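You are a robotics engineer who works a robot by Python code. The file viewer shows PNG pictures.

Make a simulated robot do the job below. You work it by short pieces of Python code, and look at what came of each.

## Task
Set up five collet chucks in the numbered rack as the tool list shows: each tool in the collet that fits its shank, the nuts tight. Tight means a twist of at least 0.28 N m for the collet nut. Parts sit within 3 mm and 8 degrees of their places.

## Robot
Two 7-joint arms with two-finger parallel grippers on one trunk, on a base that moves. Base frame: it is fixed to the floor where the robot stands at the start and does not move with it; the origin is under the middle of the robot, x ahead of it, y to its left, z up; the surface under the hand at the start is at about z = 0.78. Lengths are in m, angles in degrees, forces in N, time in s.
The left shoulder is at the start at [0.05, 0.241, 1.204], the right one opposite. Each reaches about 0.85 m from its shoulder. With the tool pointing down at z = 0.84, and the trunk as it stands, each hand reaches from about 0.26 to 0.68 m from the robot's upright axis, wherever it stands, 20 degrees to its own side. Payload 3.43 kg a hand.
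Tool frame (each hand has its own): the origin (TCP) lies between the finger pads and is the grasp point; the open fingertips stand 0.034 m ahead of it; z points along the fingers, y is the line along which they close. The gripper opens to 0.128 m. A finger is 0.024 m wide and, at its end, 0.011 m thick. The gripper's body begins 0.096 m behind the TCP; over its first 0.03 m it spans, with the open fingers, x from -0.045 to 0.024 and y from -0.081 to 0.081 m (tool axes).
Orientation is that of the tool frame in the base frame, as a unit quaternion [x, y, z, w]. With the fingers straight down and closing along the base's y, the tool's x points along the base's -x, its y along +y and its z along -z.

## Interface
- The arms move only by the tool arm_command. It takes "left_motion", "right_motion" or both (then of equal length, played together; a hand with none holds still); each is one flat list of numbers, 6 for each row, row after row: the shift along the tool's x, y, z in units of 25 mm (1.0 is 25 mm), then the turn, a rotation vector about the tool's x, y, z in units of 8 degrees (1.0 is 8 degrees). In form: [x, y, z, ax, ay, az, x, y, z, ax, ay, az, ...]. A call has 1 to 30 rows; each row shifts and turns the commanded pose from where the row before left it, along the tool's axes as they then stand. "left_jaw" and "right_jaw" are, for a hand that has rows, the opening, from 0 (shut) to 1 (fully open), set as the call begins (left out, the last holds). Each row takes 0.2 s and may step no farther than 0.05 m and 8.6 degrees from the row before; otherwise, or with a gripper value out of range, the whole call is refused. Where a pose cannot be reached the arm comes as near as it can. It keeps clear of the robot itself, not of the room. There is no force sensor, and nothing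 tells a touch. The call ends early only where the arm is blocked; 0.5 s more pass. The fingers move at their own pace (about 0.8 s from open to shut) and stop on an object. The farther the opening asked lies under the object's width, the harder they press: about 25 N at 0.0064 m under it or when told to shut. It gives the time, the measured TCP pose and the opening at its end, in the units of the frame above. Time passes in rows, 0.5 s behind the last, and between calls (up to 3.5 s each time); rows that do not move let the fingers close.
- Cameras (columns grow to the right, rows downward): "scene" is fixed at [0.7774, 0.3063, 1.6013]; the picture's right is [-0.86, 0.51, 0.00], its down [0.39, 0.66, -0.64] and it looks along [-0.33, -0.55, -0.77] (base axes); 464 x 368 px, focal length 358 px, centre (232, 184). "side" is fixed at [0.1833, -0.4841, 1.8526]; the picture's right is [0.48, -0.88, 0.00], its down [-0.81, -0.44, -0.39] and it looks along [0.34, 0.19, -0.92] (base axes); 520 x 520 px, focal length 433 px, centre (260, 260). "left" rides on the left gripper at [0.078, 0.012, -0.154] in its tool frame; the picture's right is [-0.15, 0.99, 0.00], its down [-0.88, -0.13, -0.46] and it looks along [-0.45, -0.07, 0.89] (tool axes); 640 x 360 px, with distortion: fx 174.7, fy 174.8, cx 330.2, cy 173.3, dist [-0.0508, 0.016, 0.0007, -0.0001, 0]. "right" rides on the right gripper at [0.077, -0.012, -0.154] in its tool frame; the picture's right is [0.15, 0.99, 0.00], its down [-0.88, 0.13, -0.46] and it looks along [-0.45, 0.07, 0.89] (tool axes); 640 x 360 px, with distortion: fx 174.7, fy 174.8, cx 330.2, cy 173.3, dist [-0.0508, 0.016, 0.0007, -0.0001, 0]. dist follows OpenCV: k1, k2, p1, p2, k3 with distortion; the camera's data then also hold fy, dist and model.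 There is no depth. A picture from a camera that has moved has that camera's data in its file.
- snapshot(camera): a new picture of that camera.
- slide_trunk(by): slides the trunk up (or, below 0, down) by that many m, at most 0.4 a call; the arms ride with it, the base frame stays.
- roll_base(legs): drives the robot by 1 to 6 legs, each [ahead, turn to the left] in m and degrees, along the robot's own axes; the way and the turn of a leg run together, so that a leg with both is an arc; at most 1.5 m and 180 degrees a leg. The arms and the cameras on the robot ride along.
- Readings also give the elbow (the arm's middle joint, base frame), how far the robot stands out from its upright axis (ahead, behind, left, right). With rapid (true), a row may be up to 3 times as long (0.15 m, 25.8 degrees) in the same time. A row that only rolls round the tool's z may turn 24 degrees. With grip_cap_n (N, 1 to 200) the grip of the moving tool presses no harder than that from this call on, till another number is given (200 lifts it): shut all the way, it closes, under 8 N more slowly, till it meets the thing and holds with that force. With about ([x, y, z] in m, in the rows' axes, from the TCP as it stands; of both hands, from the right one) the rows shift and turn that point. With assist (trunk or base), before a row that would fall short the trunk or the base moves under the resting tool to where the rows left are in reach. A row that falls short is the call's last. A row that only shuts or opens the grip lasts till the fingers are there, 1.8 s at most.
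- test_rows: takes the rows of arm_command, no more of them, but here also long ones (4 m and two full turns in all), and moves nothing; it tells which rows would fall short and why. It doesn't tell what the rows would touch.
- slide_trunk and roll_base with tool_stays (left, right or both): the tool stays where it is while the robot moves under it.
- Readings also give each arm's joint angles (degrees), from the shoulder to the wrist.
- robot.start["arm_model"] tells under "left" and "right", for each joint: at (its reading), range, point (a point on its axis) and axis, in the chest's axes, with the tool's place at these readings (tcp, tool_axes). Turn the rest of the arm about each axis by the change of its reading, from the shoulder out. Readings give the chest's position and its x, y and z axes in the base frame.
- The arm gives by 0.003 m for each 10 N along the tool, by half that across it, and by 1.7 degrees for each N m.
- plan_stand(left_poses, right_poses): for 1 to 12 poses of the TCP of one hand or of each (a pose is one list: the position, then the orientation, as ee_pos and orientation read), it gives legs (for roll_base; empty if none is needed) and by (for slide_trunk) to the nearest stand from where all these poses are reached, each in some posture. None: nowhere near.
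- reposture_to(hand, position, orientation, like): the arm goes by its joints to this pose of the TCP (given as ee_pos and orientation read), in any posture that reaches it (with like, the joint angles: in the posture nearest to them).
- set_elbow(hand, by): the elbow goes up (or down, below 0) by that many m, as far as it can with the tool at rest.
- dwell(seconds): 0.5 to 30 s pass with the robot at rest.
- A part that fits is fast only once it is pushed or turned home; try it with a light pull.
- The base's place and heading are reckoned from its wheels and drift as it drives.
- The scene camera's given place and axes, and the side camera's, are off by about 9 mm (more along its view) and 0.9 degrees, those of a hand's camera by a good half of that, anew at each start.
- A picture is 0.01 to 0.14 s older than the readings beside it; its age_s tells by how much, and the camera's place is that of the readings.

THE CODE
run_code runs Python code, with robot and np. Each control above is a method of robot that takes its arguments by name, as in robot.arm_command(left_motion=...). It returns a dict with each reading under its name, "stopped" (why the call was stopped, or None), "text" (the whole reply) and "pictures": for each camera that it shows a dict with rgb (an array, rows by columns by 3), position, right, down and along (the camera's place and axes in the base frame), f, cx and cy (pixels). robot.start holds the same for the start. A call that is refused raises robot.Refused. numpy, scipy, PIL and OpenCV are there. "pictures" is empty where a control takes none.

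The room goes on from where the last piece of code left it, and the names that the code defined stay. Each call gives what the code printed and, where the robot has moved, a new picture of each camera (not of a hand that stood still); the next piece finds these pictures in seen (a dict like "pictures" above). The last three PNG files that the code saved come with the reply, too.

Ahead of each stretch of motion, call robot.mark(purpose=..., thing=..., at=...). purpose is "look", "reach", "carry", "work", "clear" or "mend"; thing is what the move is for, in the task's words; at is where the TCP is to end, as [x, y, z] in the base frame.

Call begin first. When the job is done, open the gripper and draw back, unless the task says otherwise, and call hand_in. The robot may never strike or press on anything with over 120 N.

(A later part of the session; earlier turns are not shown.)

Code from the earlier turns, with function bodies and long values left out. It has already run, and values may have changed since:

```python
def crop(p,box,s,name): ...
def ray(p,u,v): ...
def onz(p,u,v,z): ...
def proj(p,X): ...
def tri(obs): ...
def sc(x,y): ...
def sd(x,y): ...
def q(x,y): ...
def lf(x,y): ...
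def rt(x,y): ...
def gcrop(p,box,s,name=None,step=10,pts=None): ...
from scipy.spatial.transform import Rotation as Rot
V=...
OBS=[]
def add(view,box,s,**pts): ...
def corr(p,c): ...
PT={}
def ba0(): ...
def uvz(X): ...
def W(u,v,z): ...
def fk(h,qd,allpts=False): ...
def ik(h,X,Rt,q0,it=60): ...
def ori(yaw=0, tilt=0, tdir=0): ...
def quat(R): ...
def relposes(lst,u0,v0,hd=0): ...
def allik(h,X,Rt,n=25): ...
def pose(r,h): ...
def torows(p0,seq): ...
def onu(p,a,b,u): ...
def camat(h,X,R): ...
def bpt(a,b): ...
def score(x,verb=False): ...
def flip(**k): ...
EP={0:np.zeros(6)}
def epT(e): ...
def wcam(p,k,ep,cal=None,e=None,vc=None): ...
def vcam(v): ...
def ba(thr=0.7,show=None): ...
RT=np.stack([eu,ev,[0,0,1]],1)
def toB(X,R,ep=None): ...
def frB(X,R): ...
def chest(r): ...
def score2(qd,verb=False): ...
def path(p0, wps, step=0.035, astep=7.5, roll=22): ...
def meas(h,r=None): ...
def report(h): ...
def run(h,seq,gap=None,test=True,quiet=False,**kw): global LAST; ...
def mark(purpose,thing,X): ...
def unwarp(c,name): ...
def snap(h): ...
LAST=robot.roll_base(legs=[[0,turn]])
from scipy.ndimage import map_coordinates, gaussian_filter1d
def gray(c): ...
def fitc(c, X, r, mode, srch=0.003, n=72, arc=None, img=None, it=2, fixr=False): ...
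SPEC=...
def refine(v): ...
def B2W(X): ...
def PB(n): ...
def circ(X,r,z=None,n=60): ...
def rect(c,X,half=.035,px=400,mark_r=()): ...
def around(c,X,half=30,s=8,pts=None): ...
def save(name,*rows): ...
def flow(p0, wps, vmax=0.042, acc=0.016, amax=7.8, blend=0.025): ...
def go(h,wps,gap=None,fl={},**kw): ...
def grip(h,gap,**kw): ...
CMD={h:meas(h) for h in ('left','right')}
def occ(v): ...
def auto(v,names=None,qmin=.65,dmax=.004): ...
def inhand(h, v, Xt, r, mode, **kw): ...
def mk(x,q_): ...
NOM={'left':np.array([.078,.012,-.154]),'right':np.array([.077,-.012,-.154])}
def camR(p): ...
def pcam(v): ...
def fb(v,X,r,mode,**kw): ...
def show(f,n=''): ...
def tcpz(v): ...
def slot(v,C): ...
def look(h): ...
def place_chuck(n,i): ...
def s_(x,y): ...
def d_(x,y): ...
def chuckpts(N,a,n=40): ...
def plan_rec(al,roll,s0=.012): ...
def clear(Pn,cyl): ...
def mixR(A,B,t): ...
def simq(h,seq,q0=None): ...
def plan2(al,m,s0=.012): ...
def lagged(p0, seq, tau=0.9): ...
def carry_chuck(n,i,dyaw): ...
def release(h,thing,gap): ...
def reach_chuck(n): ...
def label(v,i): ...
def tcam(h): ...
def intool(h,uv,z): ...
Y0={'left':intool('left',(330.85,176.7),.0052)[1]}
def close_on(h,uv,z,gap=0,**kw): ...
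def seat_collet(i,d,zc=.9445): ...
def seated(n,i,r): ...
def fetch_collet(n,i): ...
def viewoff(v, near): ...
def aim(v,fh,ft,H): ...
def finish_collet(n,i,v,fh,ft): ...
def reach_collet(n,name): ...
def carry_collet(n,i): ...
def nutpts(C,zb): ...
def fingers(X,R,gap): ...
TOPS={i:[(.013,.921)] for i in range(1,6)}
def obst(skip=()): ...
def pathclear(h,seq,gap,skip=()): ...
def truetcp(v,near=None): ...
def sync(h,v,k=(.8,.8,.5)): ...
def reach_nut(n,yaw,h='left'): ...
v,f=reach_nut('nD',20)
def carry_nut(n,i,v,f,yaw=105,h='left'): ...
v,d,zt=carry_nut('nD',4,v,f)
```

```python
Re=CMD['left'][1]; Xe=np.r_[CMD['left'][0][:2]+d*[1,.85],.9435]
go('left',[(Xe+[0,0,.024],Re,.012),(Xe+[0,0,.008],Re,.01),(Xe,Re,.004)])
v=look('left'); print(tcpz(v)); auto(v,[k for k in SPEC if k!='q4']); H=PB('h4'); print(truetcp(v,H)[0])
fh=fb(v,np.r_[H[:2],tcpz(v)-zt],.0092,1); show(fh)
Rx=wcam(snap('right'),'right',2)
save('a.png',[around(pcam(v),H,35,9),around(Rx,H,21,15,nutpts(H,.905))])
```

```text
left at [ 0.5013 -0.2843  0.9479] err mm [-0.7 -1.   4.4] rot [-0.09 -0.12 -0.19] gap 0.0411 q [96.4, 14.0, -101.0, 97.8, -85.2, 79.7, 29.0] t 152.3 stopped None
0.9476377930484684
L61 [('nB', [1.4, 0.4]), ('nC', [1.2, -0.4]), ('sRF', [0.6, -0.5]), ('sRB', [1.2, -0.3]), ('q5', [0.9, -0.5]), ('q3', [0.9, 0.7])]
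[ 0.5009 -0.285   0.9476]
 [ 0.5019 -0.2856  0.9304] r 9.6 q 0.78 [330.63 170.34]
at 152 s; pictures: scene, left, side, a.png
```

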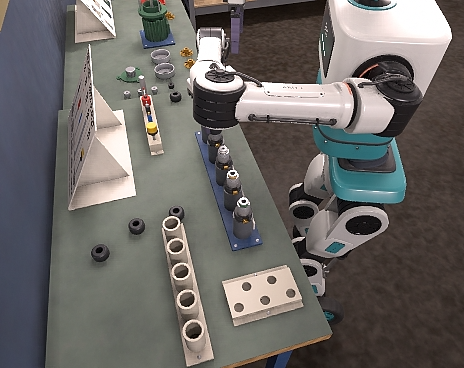

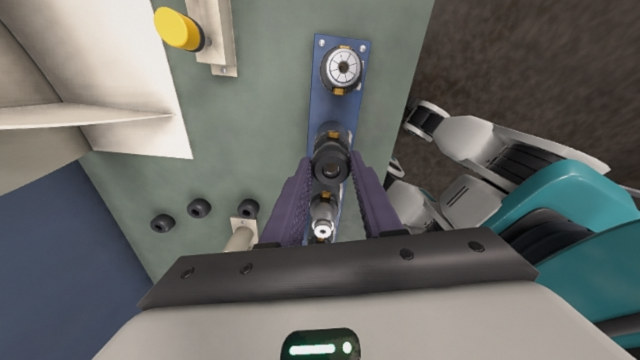

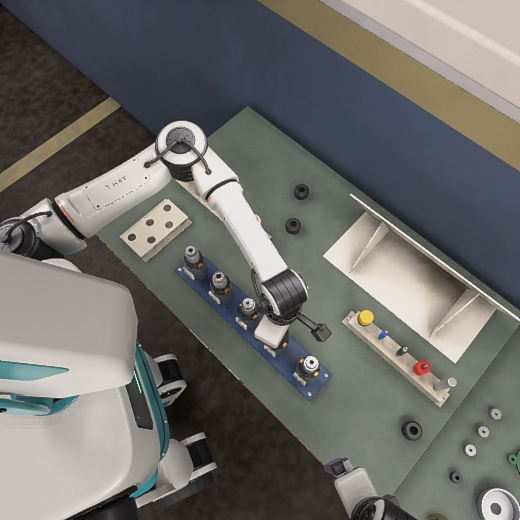

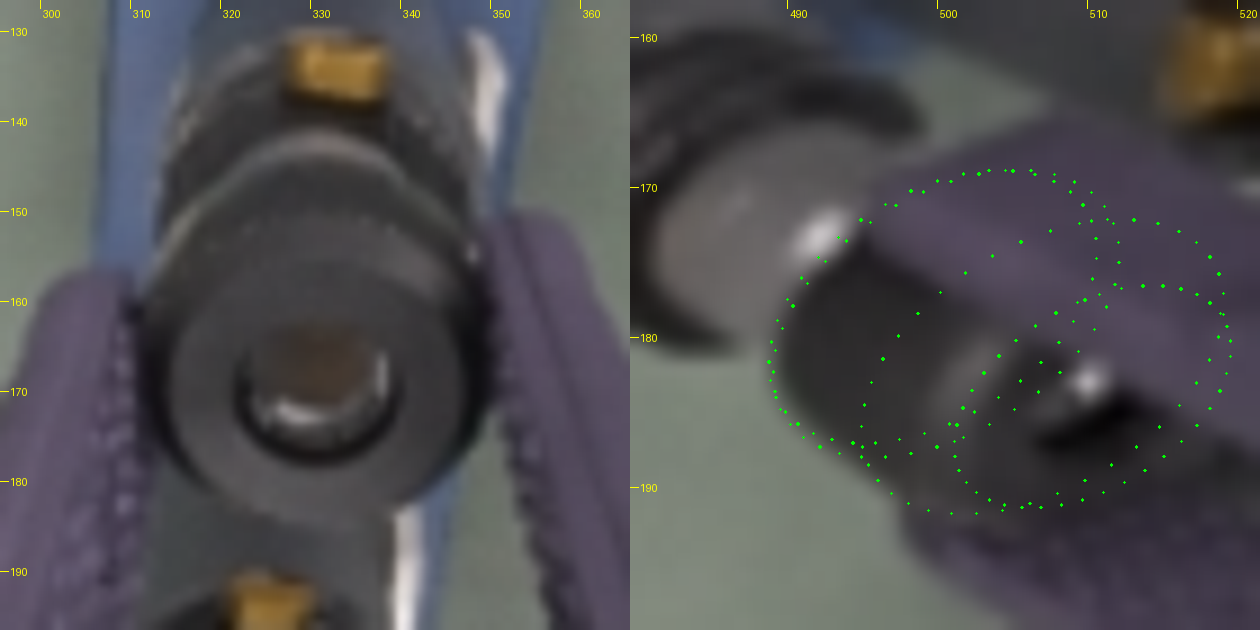

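```python
def roll(h,deg,gap=None,step=23.5,ease=True,**kw):
    # pure roll about the tool's z; positive is clockwise from above
    n=int(np.ceil(abs(deg)/step+(.9 if ease else 0))); w=np.ones(n)
    if ease and n>2: w[0]=w[-1]=.55
    st=w/w.sum()*deg; X,R=CMD[h]; seq=[(X,R@Rot.from_euler('z',a,degrees=True).as_matrix()) for a in np.cumsum(st)]
    global LAST
    rows=[float(x) for a in st for x in (0,0,0,0,0,a/8)]
    t=robot.test_rows(**{h+'_motion':rows})
    if 'every row is in reach' not in t['text']: raise RuntimeError(t['text'])
    a={h+'_motion':rows}
    if gap is not None: a[h+'_jaw']=float(np.clip(gap/0.128,0,1))
    LAST=robot.arm_command(**a,**kw); CMD[h]=seq[-1]; report(h)
    if LAST['stopped']: print(LAST['text'])
v0=v
mark('work','collet nut',CMD['left'][0])
roll('left',180,step=20)
v=look('left'); print(tcpz(v)); auto(v,[k for k in SPEC if k!='q4']); print(truetcp(v,H)[0])
show(fb(v,np.r_[H[:2],tcpz(v)-zt],.0092,1))
Rx2=wcam(snap('right'),'right',2)
save('a.png',[around(pcam(v),H,35,9),around(Rx2,H,21,15,nutpts(H,.905))])
```

```text
left at [ 0.5016 -0.285   0.9476] err mm [-0.4 -1.7  4.1] rot [-0.08  0.14  0.3 ] gap 0.0411 q [93.4, 14.5, -97.9, 97.8, -87.6, 82.4, -150.6] t 154.6 stopped None
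0.9470877930484684
L62 [('q5', [0.4, -1.5]), ('q3', [3.1, 0.2])]
[ 0.501  -0.2845  0.9471]
 [ 0.5025 -0.2852  0.9298] r 9.5 q 0.86 [330.52 170.44]
at 155 s; pictures: scene, left, side, a.png
```

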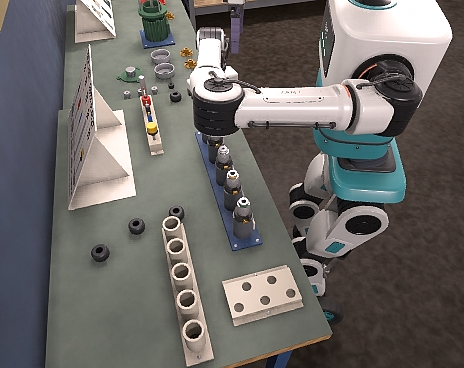

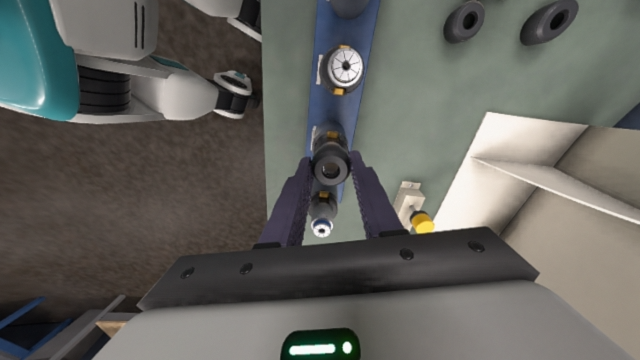

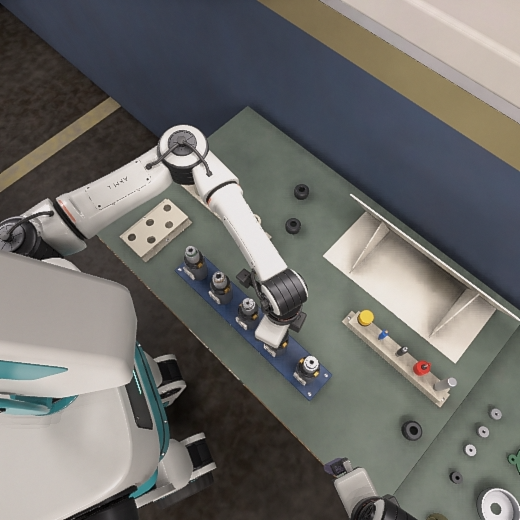

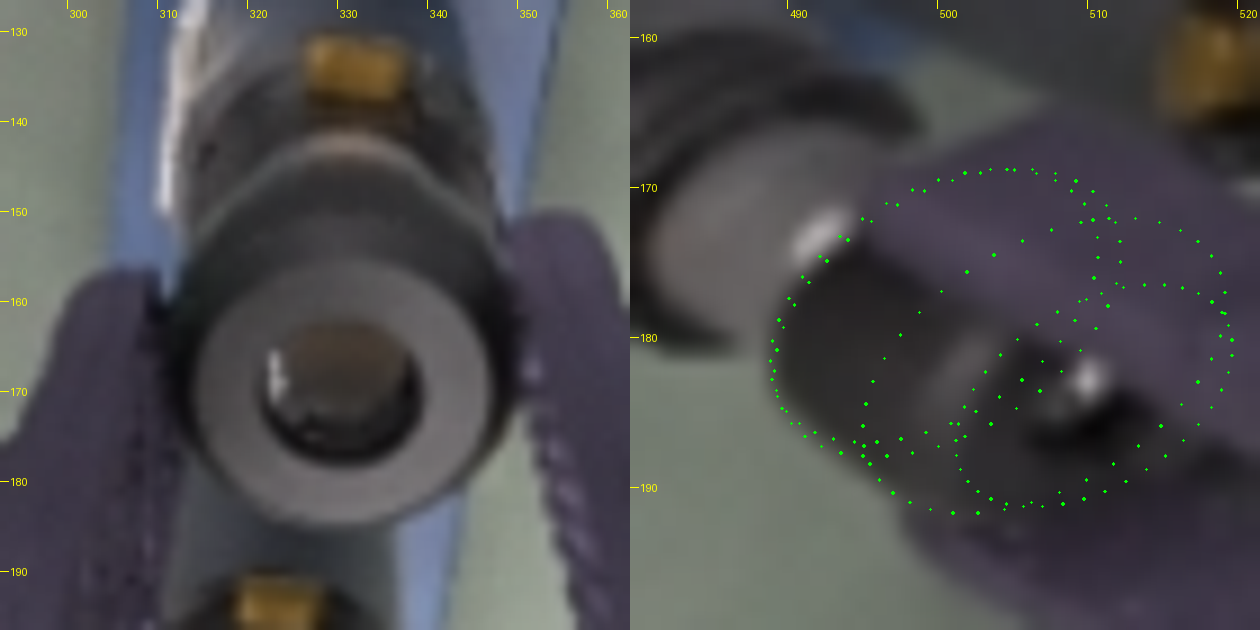

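```python
def edge_z(c,H,angs,r=.0208,z0=.897,z1=.915):
    zs=np.linspace(z0,z1,91); out=[]
    for a in np.radians(angs):
        uv=proj(c,B2W(np.stack([np.full(91,H[0]+r*np.cos(a)),np.full(91,H[1]+r*np.sin(a)),zs],1)))
        g=gaussian_filter1d(map_coordinates(gray(c),[uv[:,1],uv[:,0]],order=3),3,order=1); out.append(zs[g.argmin()])
    return np.array(out)
for c in (Rx,Rx2): print(edge_z(c,H,range(225,300,10)))
print(LAST['text'])
```

```text
[0.906  0.9062 0.9062 0.906  0.9062 0.9064 0.9058 0.9062]
[0.9054 0.9052 0.9054 0.9048 0.9052 0.9054 0.905  0.904 ]
time_s: 154.6
left_ee_pos: [0.4003, -0.4135, 0.9479]
left_orientation: [0.712, 0.702, -0.001, 0.0]
left_finger_gap: 0.0411
left_joint angles: [93.4, 14.5, -97.9, 97.8, -87.6, 82.4, -150.6]
left_elbow: [0.5353, -0.1448, 1.2217]
right_ee_pos: [0.1658, -0.6659, 1.0335]
right_orientation: [0.323, 0.947, 0.0, 0.0]
right_finger_gap: 0.1279
right_joint angles: [-20.1, 131.5, 13.1, 117.8, 121.5, -63.5, 32.7]
right_elbow: [-0.1061, -0.6251, 1.395]
left joints allow a turn about the tool's z of: [20.0, -320.0]
trunk travel left (down, up): [-0.375, 0.026]
robot x, y, heading: [0.0747, -0.1684, -37.2]
stands out: [0.478, 0.28, 0.354, 0.544]
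chest position: [0.0695, -0.1667, 1.2056]
chest axes: [[0.7935, -0.6086, 0.0002], [0.6086, 0.7935, 0.0], [-0.0002, 0.0002, 1.0]]
at 155 s; pictures: none, as the robot has not moved
```

```python
def nutted(i):
    SPEC.pop('q%d'%i); H=(PB('h%d'%i)+PB('q%d'%i))/2; PT['m%d'%i]=B2W(np.r_[H[:2],.929]); SPEC['m%d'%i]=(.0092,1); TOPS[i]=[(.022,.931)]
nutted(4); v=release('left','collet nut',.062); sync('left',v)
def reach_nut(n,yaw,h='left'):
    C=PB(n); Xg=np.r_[C[:2],.8185]; X0,R0_=CMD[h]; Rg=ori(yaw)
    mark('reach','collet nut',Xg)
    seq=flow(CMD[h],[(np.r_[X0[:2],.995],mixR(R0_,Rg,.1),.028),(np.r_[Xg[:2],.985],mixR(R0_,Rg,.8)),(np.r_[Xg[:2],.89],Rg),(Xg+[0,0,.02],Rg,.028),(Xg,Rg,.012)])
    cl=pathclear(h,seq,.062,[n]); print('clear',cl); assert cl>.004
    run(h,seq,gap=.062)
    v=look(h); f=fb(v,C,*SPEC[n]); show(f,n); auto(v); print(intool(h,f['uv'],tcpz(v)-C[2]),tcpz(v))
    save('b.png',[around(pcam(v),C,45,7)]); return v,f
v,f=reach_nut('nC',45); assert f['q']>.7
v,d,zt=carry_nut('nC',3,v,f)
```

```text
L63 [('nB', [1.7, -0.7]), ('nC', [2.0, -0.6]), ('q5', [2.3, -0.3]), ('q3', [2.5, -0.3]), ('m4', [2.3, -0.5])]
sync [-0.6 -1.6  1.1]
clear 0.007410794123004095
left at [ 0.6607 -0.1019  0.8191] err mm [0.5 0.8 0.6] rot [-0.12 -0.14  0.18] gap 0.0623 q [83.0, 40.6, -107.8, 87.6, -94.9, 67.4, -64.7] t 159.9 stopped None
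nC [ 0.6599 -0.1025  0.803 ] r 9.3 q 0.93 [330.44 171.17]
L64 [('nC', [-0.3, 0.1]), ('sLB', [0.5, 0.0])]
[-0.0002  0.0012  0.0155] 0.8184877930484683
centre by [ 0.2 -0.   0. ]
gap 0.0424
clear 0.028267983642975735
left at [ 0.5016 -0.1898  0.9821] err mm [1.2 0.1 0.1] rot [-0.18  0.19 -0.03] gap 0.0424 q [103.5, 31.5, -102.2, 115.9, -81.7, 80.3, 28.8] t 164.7 stopped None
held [ 0.5008 -0.1912  0.9666] r 9.6 q 0.86 [330.57 170.55]
[0.0005 0.0014 0.0155]
L65 [('nA', [-0.5, -1.7]), ('nB', [-0.8, -1.5]), ('q2', [-0.0, -0.9]), ('m4', [-0.4, -1.0])]
map [ 0.5002 -0.1909] 4 seen [ 0.5002 -0.1909]
shift [-0.6  0.3]
at 165 s; pictures: scene, left, side, b.png, a.png
```

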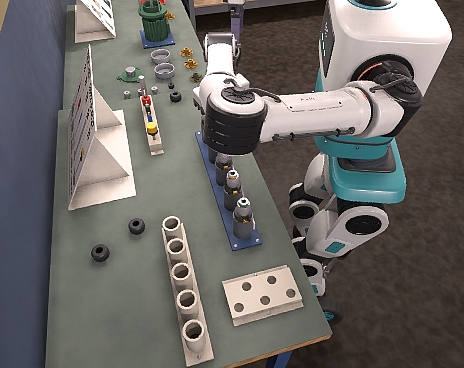

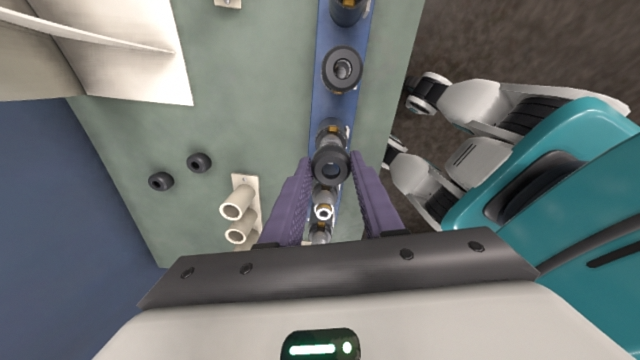

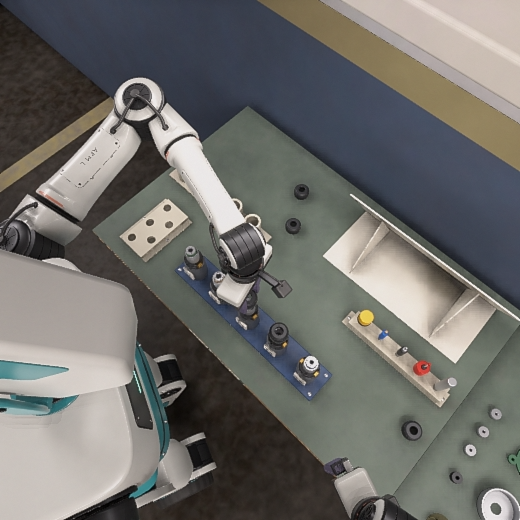

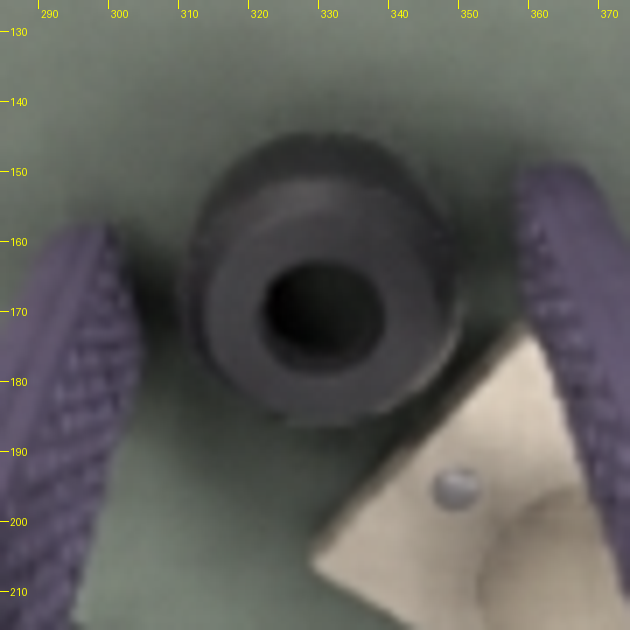

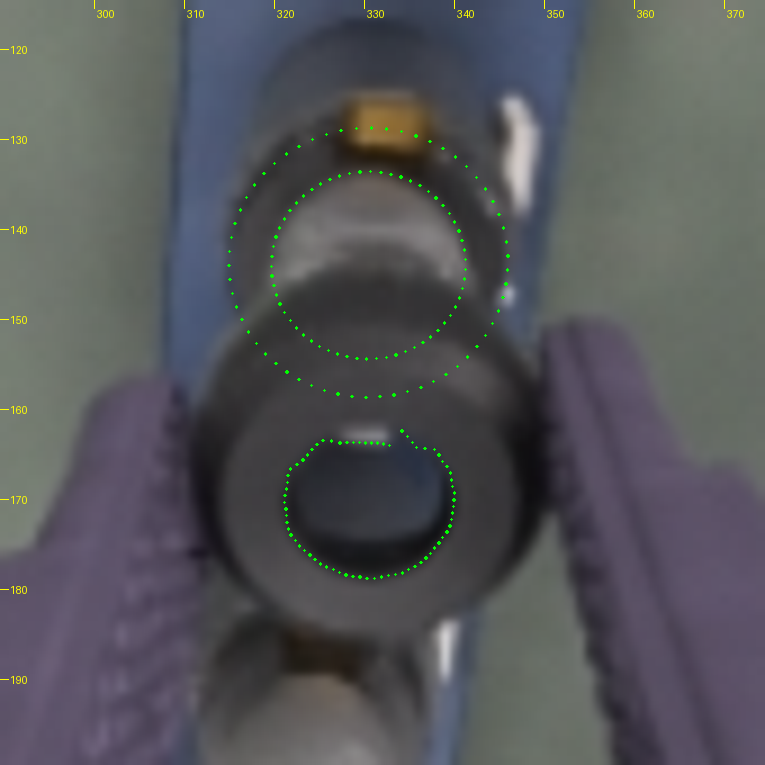

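```python
def seat_nut(i,v,d,zt,h='left',deg=180):
    H=(PB('h%d'%i)+PB('q%d'%i))/2; Re=CMD[h][1]; ez=tcpz(v)-CMD[h][0][2]; Xe=np.r_[CMD[h][0][:2]+d,.930+zt-.0028-ez]
    go(h,[(Xe+[0,0,.024],Re,.014),(Xe+[0,0,.008],Re,.011),(Xe,Re,.0045)])
    v=look(h); auto(v,[k for k in SPEC if k!='q%d'%i]); top=tcpz(v)-zt; print('nut top',top); assert top<.9318
    a=around(pcam(v),H,35,7)
    mark('work','collet nut',Xe); roll(h,deg,step=20)
    v=look(h); auto(v,[k for k in SPEC if k!='q%d'%i]); print('nut top',tcpz(v)-zt)
    save('a.png',[a,around(pcam(v),H,35,7)]); nutted(i)
seat_nut(3,v,d,zt)
```

```text
left at [ 0.5018 -0.1897  0.947 ] err mm [ 2.  -0.1  4.4] rot [-0.19 -0.06 -0.11] gap 0.0424 q [99.6, 30.9, -105.0, 115.9, -87.0, 77.3, 30.0] t 166.1 stopped None
L66 [('nB', [0.9, -0.2]), ('sLB', [0.6, -0.7]), ('q2', [0.4, -0.1]), ('m4', [0.0, -0.8])]
nut top 0.9311000000000001
left at [ 0.5006 -0.1904  0.945 ] err mm [ 0.8 -0.9  2.4] rot [-0.28  0.25  0.3 ] gap 0.0424 q [98.5, 31.3, -103.2, 115.9, -87.2, 78.7, -149.8] t 168.6 stopped None
L67 [('nA', [1.0, -0.3]), ('nB', [1.5, -0.1]), ('q2', [2.1, 0.3])]
nut top 0.9291000000000001
at 169 s; pictures: scene, left, side, a.png
```

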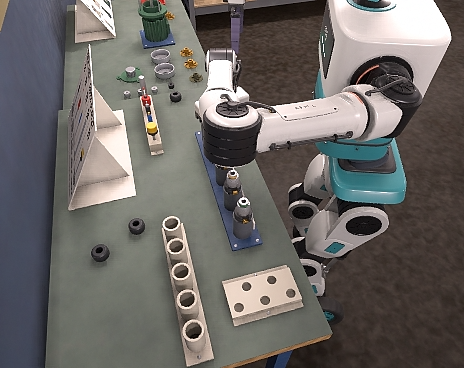

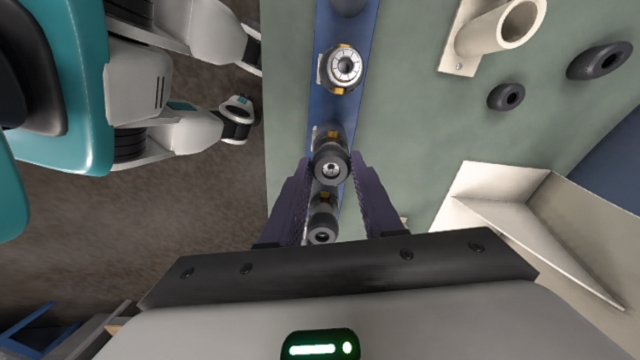

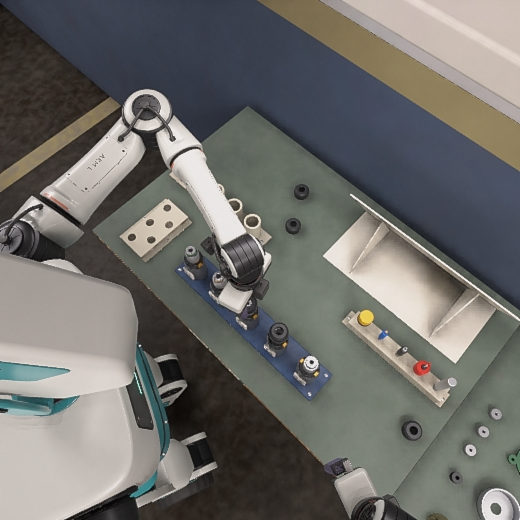

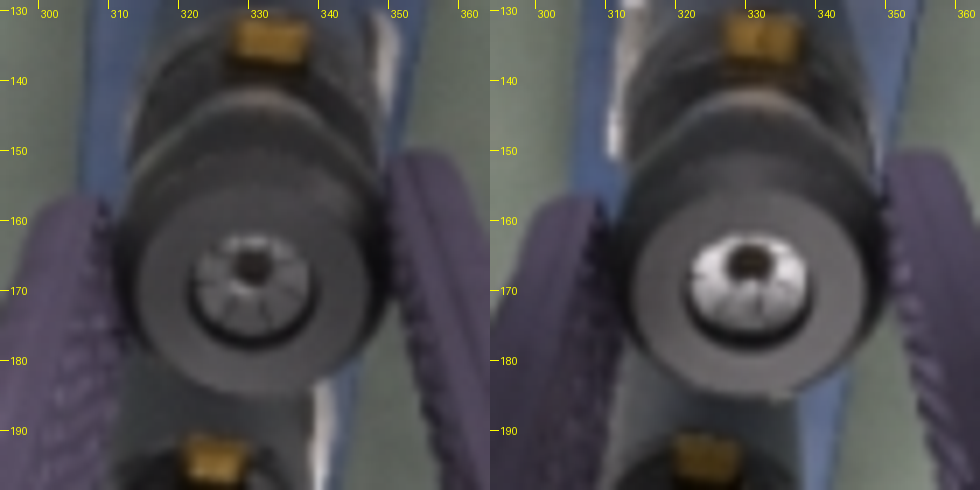

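```python
TRI=np.array([[.765,.78],[.96,.78],[.807,1.042]])
def boardclear(Pn):
    p=Pn[:,[0,2]]; ds=[];ins=np.ones(len(p),bool)
    for a,b in zip(TRI,np.roll(TRI,-1,0)):
        e=b-a; t=np.clip((p-a)@e/(e@e),0,1); ds.append(np.linalg.norm(p-a-t[:,None]*e,axis=1)); ins&=(e[0]*(p-a)[:,1]-e[1]*(p-a)[:,0])>0
    d2=np.where(ins,0,np.min(ds,0)); dv=np.maximum(0,np.maximum(Pn[:,1]+.205,-.638-Pn[:,1])); return np.hypot(d2,dv).min()
def pathclear(h,seq,gap,skip=()):
    o=obst(skip); F=[fingers(X,R,gap) for X,R in lagged(CMD[h],seq)[::3]]; a=min(clear(p,o) for p in F); b=min(boardclear(p) for p in F)
    if b<.03: print('board',b)
    return min(a,b-.008)
v=release('left','collet nut',.062); sync('left',v)
v,f=reach_nut('nB',50); assert f['q']>.7
v,d,zt=carry_nut('nB',2,v,f)
```

```text
L68 [('nA', [0.8, 0.0]), ('nB', [1.2, 0.2]), ('q2', [1.3, 0.2])]
sync [ 0.7 -0.1 -0.2]
board 0.028210611428585983
clear 0.00789503231430142
left at [ 0.7735 -0.0879  0.8176] err mm [ 1.4  1.2 -0.9] rot [-0.08  0.02  0.07] gap 0.0624 q [81.7, 29.8, -106.8, 53.0, -83.0, 68.9, -85.6] t 173.7 stopped None
nB [ 0.7725 -0.0887  0.8029] r 9.3 q 0.93 [330.41 170.96]
L69 [('nB', [0.4, 0.4])]
[0.0003 0.0012 0.0149] 0.8178377930484684
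centre by [-0.1 -0.3  0. ]
gap 0.0422
board 0.029671453414357674
clear 0.021671453414357673
left at [ 0.4989 -0.0947  0.9817] err mm [-0.5  0.3 -0.3] rot [-0.14  0.04  0.13] gap 0.0422 q [110.5, 49.5, -109.6, 129.8, -82.3, 78.6, 23.6] t 178.1 stopped None
held [ 0.5001 -0.0964  0.9666] r 9.5 q 0.86 [330.56 170.93]
[0.0004 0.0014 0.0148]
L70 [('q1', [1.4, -0.2]), ('m3', [0.7, -0.4])]
map [ 0.5005 -0.0953] 2 seen [ 0.5005 -0.0953]
shift [0.4 1.1]
at 178 s; pictures: scene, left, side, b.png, a.png
```

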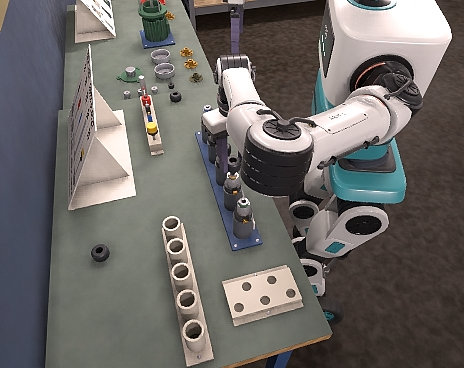

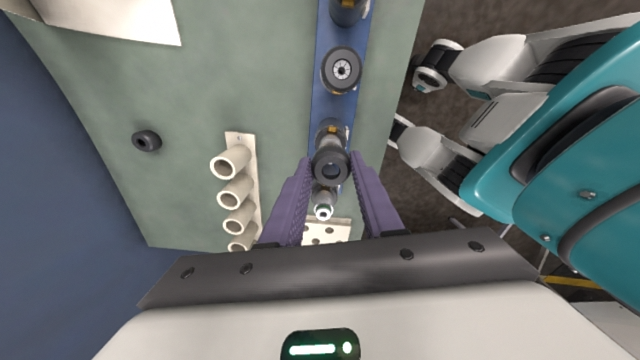

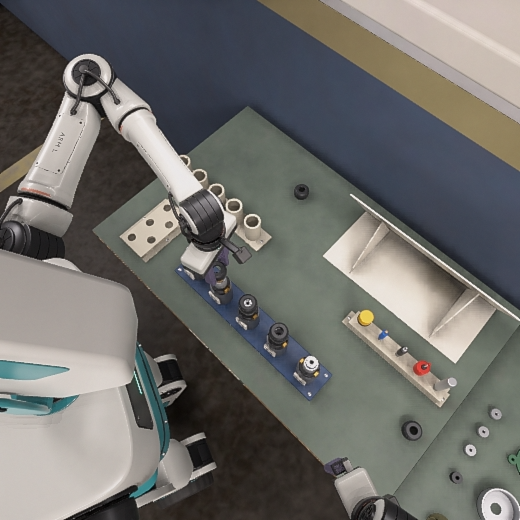

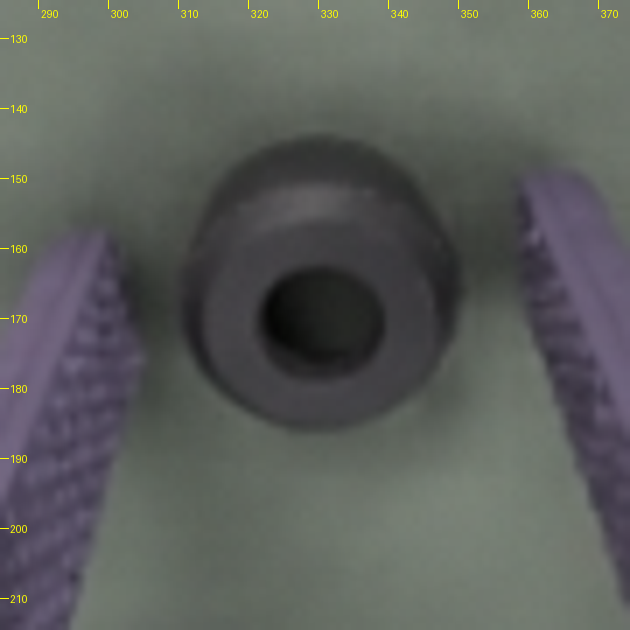

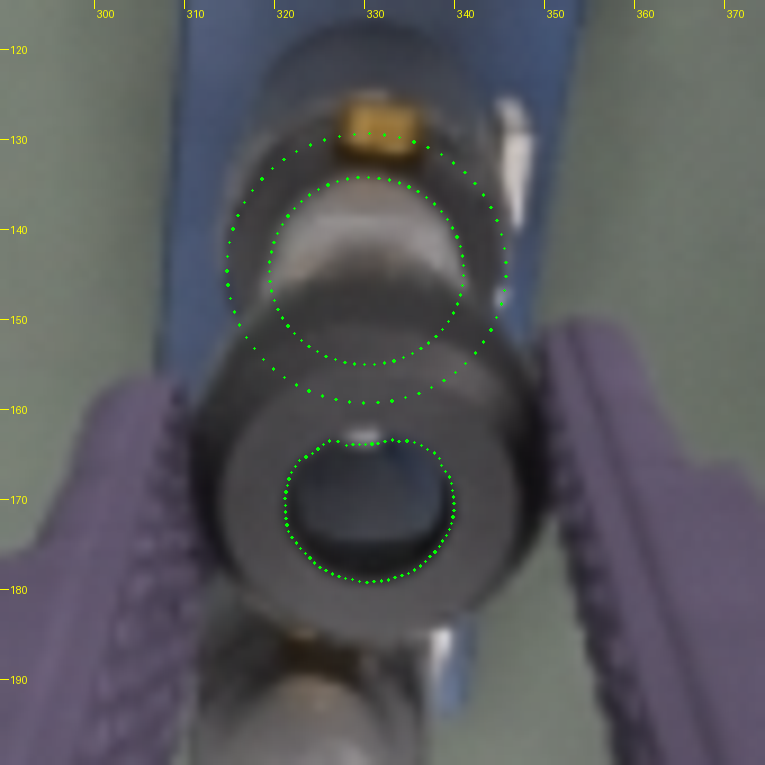

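```python
seat_nut(2,v,d,zt)
v=release('left','collet nut',.062); sync('left',v)
C=PB('nA'); X0,R0_=CMD['left']; H1=(PB('h1')+PB('q1'))/2
def Rz_(a): return Rot.from_euler('z',a,degrees=True).as_matrix()
for t in (10,13,16,20):
    Rg=ori(-9,t,-9); Xg=np.r_[C[:2],.795]-Rg[:,2]*.027; Re=Rz_(159)@Rg; Xe=np.r_[H1[:2],.922]-Re[:,2]*.027; R2=Rz_(69)@Rg; X2=np.r_[H1[:2],.922]-R2[:,2]*.027
    key=[(X0+[0,0,.05],R0_),(np.r_[Xg[:2]-[.04,0],.96],Rg),(Xg+[0,0,.05],Rg),(Xg,Rg),(Xg+[0,0,.06],Rg),(np.array([.72,-.02,.98]),Rz_(60)@Rg),(Xe+[0,0,.06],Re),(Xe,Re),(X2,R2)]
    print(t,robot.test_rows(left_motion=torows(CMD['left'],key))['text'],simq('left',key)[[3,7,8]])
```

```text
left at [ 0.5014 -0.0943  0.9471] err mm [ 1.5 -0.4  4.5] rot [-0.31 -0.26 -0.03] gap 0.0422 q [106.8, 48.9, -113.7, 129.6, -88.6, 74.4, 24.6] t 179.5 stopped None
L71 [('nA', [-0.2, -0.2]), ('q1', [-1.1, 1.3]), ('m3', [-1.6, -0.5])]
nut top 0.9316
left at [ 0.5001 -0.0944  0.9446] err mm [ 0.3 -0.5  2. ] rot [-0.24  0.09 -0.03] gap 0.0422 q [105.6, 49.1, -112.5, 129.3, -88.6, 75.2, -155.7] t 181.9 stopped None
L72 [('nA', [0.5, -0.4]), ('sLF', [2.1, 1.5]), ('sLB', [1.8, 1.1]), ('q1', [2.3, 1.3])]
nut top 0.9291499999999999
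L73 [('nA', [1.9, -0.3]), ('sLF', [1.6, 0.6]), ('sLB', [1.4, 0.3]), ('q1', [2.0, 0.7]), ('m2', [1.9, -0.0])]
sync [-0.2 -0.1 -0.9]
10 every row is in reach [[  80.   26. -109.   29.  -77.   61. -164.    0.]
 [ 117.   62. -126.  128.  -79.   80.   51.    0.]
 [ 117.   59. -125.  139.  -93.   82.  -21.    0.]]
13 every row is in reach [[  81.   30. -110.   39.  -81.   57. -158.    0.]
 [ 115.   60. -124.  126.  -77.   82.   50.    0.]
 [ 115.   56. -123.  139.  -94.   84.  -18.    0.]]
16 every row is in reach [[  82.   34. -111.   47.  -85.   53. -152.    0.]
 [ 112.   59. -122.  123.  -75.   84.   49.    0.]
 [ 112.   53. -121.  139.  -95.   87.  -15.    0.]]
20 every row is in reach [[  83.   37. -113.   54.  -91.   48. -145.    0.]
 [ 108.   57. -118.  119.  -72.   88.   48.    0.]
 [ 109.   49. -118.  139.  -96.   92.  -11.    0.]]
at 183 s; pictures: scene, left, side, a.png
```

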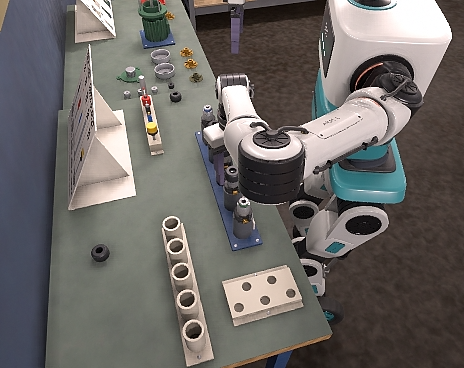

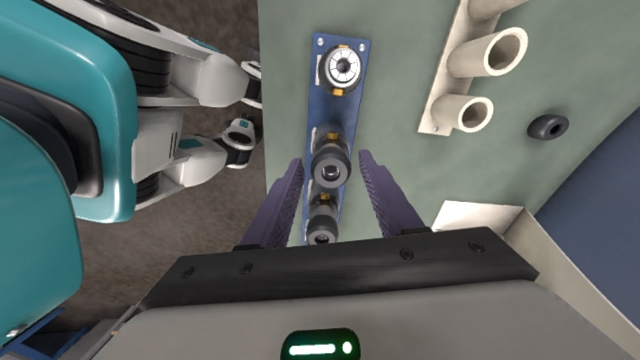

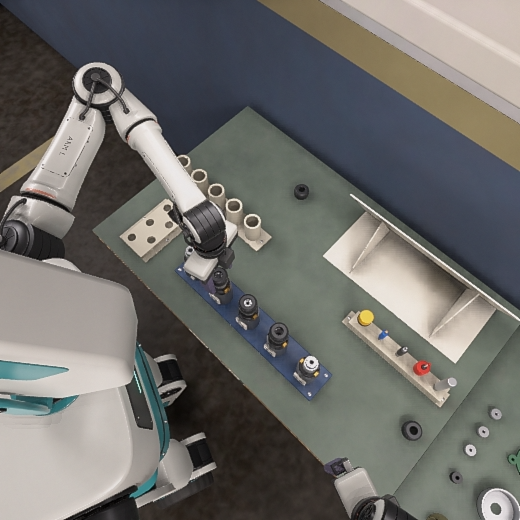

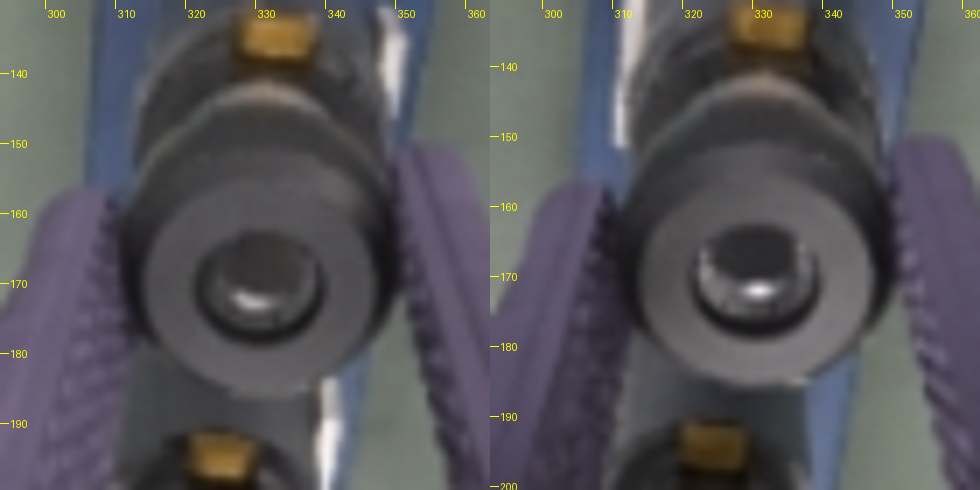

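```python
Rg=ori(10,14,10); Xg=np.r_[C[:2],.7955]-Rg[:,2]*.027
seq=flow(CMD['left'],[(X0+[0,0,.05],mixR(R0_,Rg,.1),.028),(np.array([.66,-.04,.985]),mixR(R0_,Rg,.7)),(np.r_[Xg[:2]-[.01,0],.92],Rg),(Xg+[0,0,.025],Rg,.028),(Xg,Rg,.012)])
print(len(seq),pathclear('left',seq,.062,['nA']),fingers(Xg,Rg,.062)[:,2].min())
mark('reach','collet nut',Xg)
run('left',seq,gap=.062)
v=look('left'); f=fb(v,C,*SPEC['nA']); show(f); Xt,Rt=truetcp(v); print(Xt)
save('b.png',[around(pcam(v),C,45,7)])
```

```text
19 0.006171223554381718 0.785804867168872
left at [ 0.8652 -0.0314  0.8223] err mm [1.2 1.  0.6] rot [-0.3   0.2  -0.05] gap 0.0621 q [81.1, 28.7, -108.7, 39.4, -87.2, 59.0, -134.4] t 186.9 stopped None
 [ 0.8716 -0.0303  0.8031] r 9.1 q 0.83 [330.78 170.13]
[ 0.8655 -0.0312  0.8113]
at 187 s; pictures: scene, left, side, b.png
```

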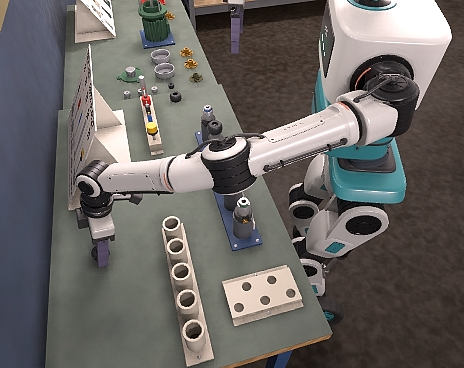

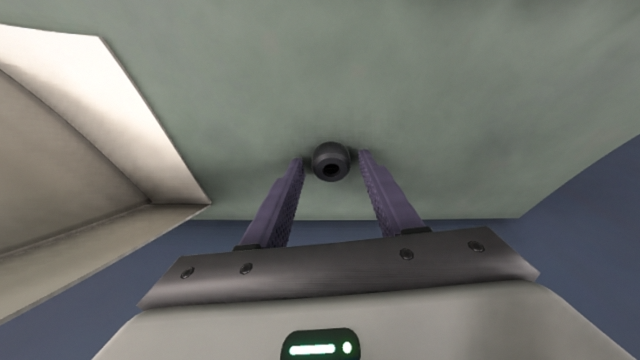

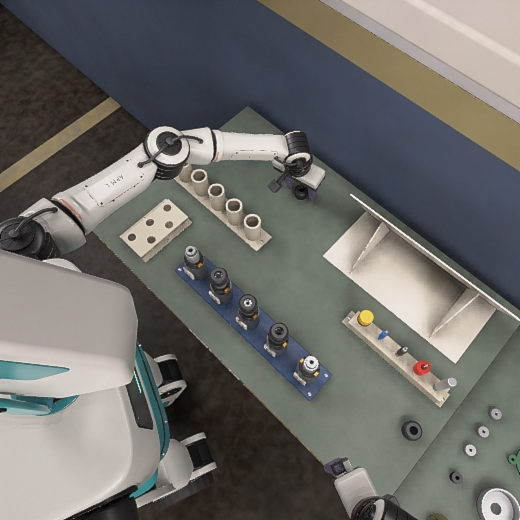

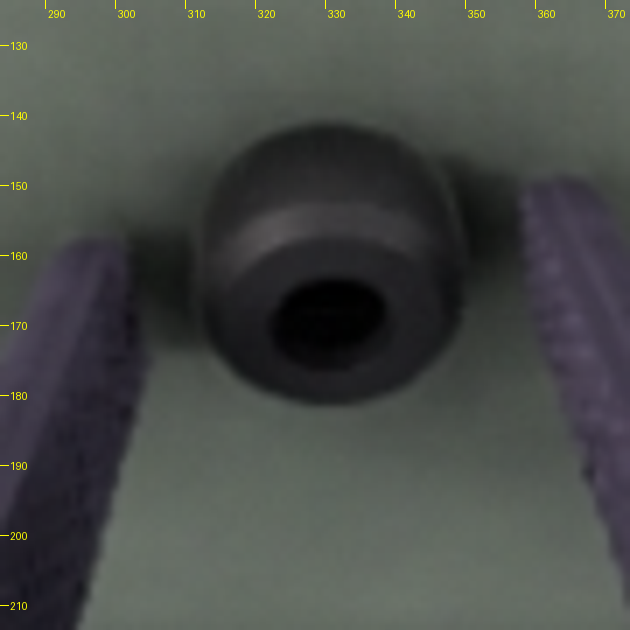

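```python
def tcpz(v):
    h=V[v]['k']; X,R=V[v]['pose']; return (V[v]['p']['position'][2]-(R@(NOM[h]+[0,0,.0004]))[2]+X[2])/2+EP[V[v]['ep']][2]
zt=tcpz(v)-.803; offB=f['B']-truetcp(v)[0]; print(zt,offB); offT=Rg.T@np.r_[offB[:2],-zt]
grip('left',0,quiet=True); print(LAST['left_finger_gap']); assert .038<LAST['left_finger_gap']<.045
sp=SPEC.pop('nA'); Re=Rz_(140)@Rg; Xh=np.r_[H1[:2],.966]-Re@offT
seq=flow(CMD['left'],[(Xg+[0,0,.07],Rg,.028),(np.array([.76,-.02,.99]),Rz_(55)@Rg),(Xh+[0,0,.025],Re),(Xh,Re,.018)],blend=.025)
print(len(seq),pathclear('left',seq,.043))
mark('carry','collet nut',Xh-[0,0,.036]); run('left',seq)
v=look('left'); Xm=meas('left')[0]+Re@offT
fh=fb(v,np.r_[Xm[:2],tcpz(v)-zt],*sp); show(fh,'held'); auto(v,[k for k in SPEC if k!='q1']); off,_=viewoff(v,H1)
gcrop(pcam(v),(290,95,375,195),9,'a.png',pts=np.vstack([fh['pts'],proj(pcam(v),circ(H1+off,.023,.877)),proj(pcam(v),circ(H1+off,.016,.877))]))
d=aim(v,fh,None,H1)
```

```text
0.019863029472178884 [ 0.006   0.001  -0.0198]
0.0417
23 0.030653256466934203
left at [ 0.5032 -0.0013  0.9847] err mm [-0.2  1.7 -1.2] rot [-0.19 -0.02 -0.03] gap 0.0412 q [117.7, 61.6, -119.7, 125.1, -71.4, 87.5, 49.4] t 193.1 stopped None
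held [ 0.4985 -0.      0.9643] r 9.1 q 0.67 [330.79 170.13]
L75 [('sLB', [0.7, -1.9]), ('m3', [0.7, -1.6]), ('m2', [1.5, -1.0])]
map [ 0.4991 -0.0015] 3 seen [ 0.4991 -0.0015]
shift [ 0.5 -1.5]
at 193 s; pictures: scene, left, side, a.png
```

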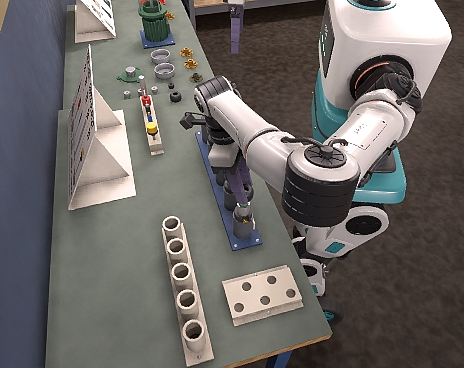

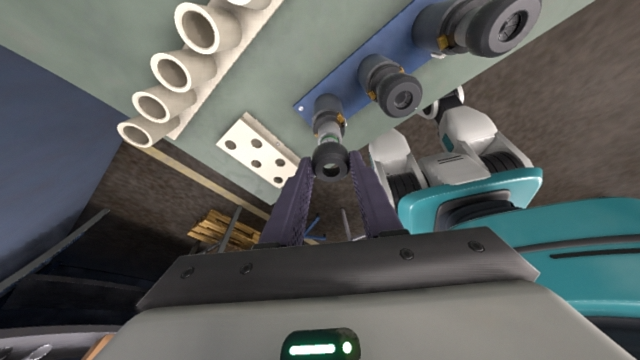

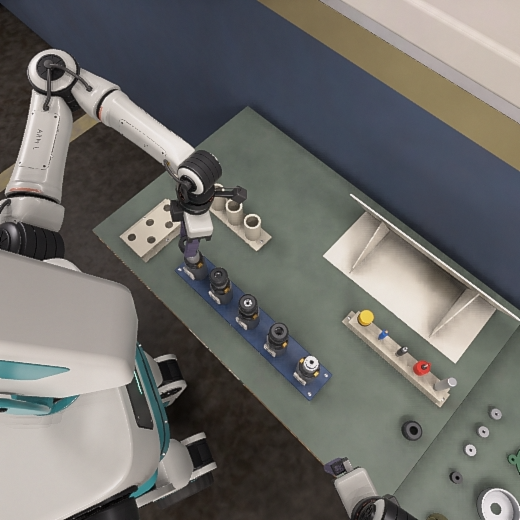

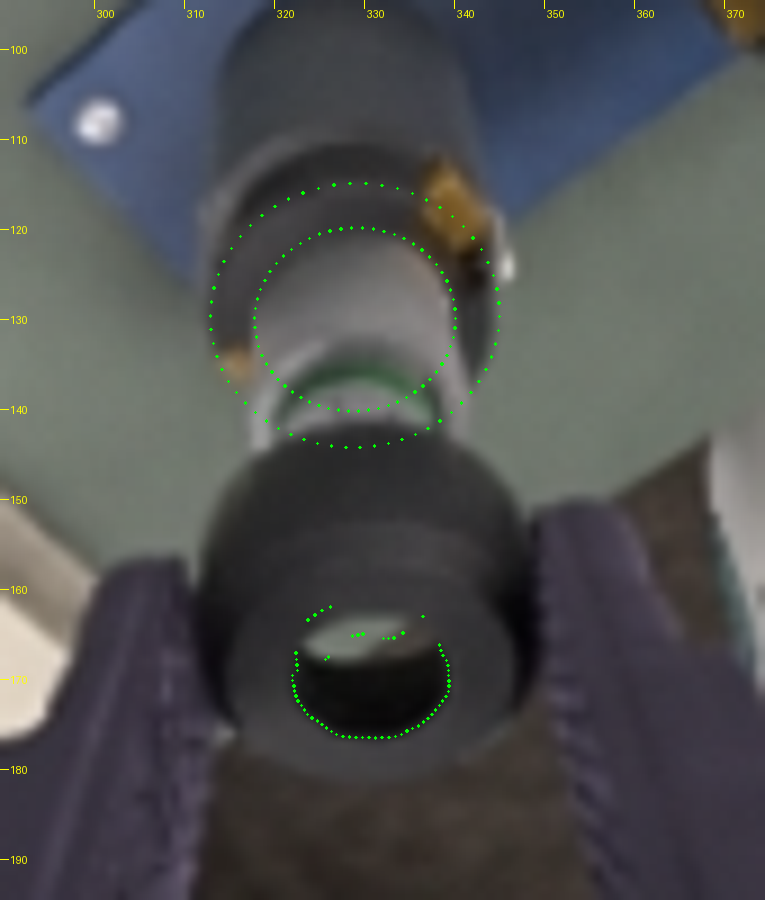

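```python
ez=tcpz(v)-CMD['left'][0][2]; Xe=np.r_[CMD['left'][0][:2]+d,.930+zt-.0028-ez*.7]
go('left',[(Xe+[0,0,.024],Re,.014),(Xe+[0,0,.008],Re,.011),(Xe,Re,.0045)])
v=look('left'); top=tcpz(v)-zt; print('nut top',top); a=around(pcam(v),H1+[0,0,.01],35,7); assert top<.932
ctr=Xe+Re@offT; w=np.r_[.5,np.ones(12),.5]; seq=[]
for ang in np.cumsum(w)/w.sum()*100:
    R=Rz_(-ang)@Re; seq.append((ctr-R@offT,R))
mark('work','collet nut',seq[-1][0]); run('left',seq)
v=look('left'); print('nut top',tcpz(v)-zt); save('a.png',[a,around(pcam(v),H1+[0,0,.01],35,7)]); nutted(1)
v=release('left','collet nut',.066)
```

```text
left at [ 0.5044 -0.0022  0.95  ] err mm [0.5 2.3 1.7] rot [-0.09  0.1  -0.29] gap 0.0412 q [112.8, 60.6, -121.4, 124.7, -76.2, 83.2, 49.7] t 194.2 stopped None
nut top 0.9303875806485083
left at [ 0.4953 -0.0059  0.9493] err mm [0.6 0.2 1. ] rot [ 0.07 -0.09 -0.03] gap 0.0412 q [114.3, 56.0, -122.4, 141.7, -97.3, 85.0, -25.3] t 197.4 stopped None
nut top 0.9293445130236365
L78 [('sLF', [0.4, 2.5]), ('m2', [0.6, 1.6]), ('m1', [1.4, 1.7])]
at 198 s; pictures: scene, left, side, a.png
```

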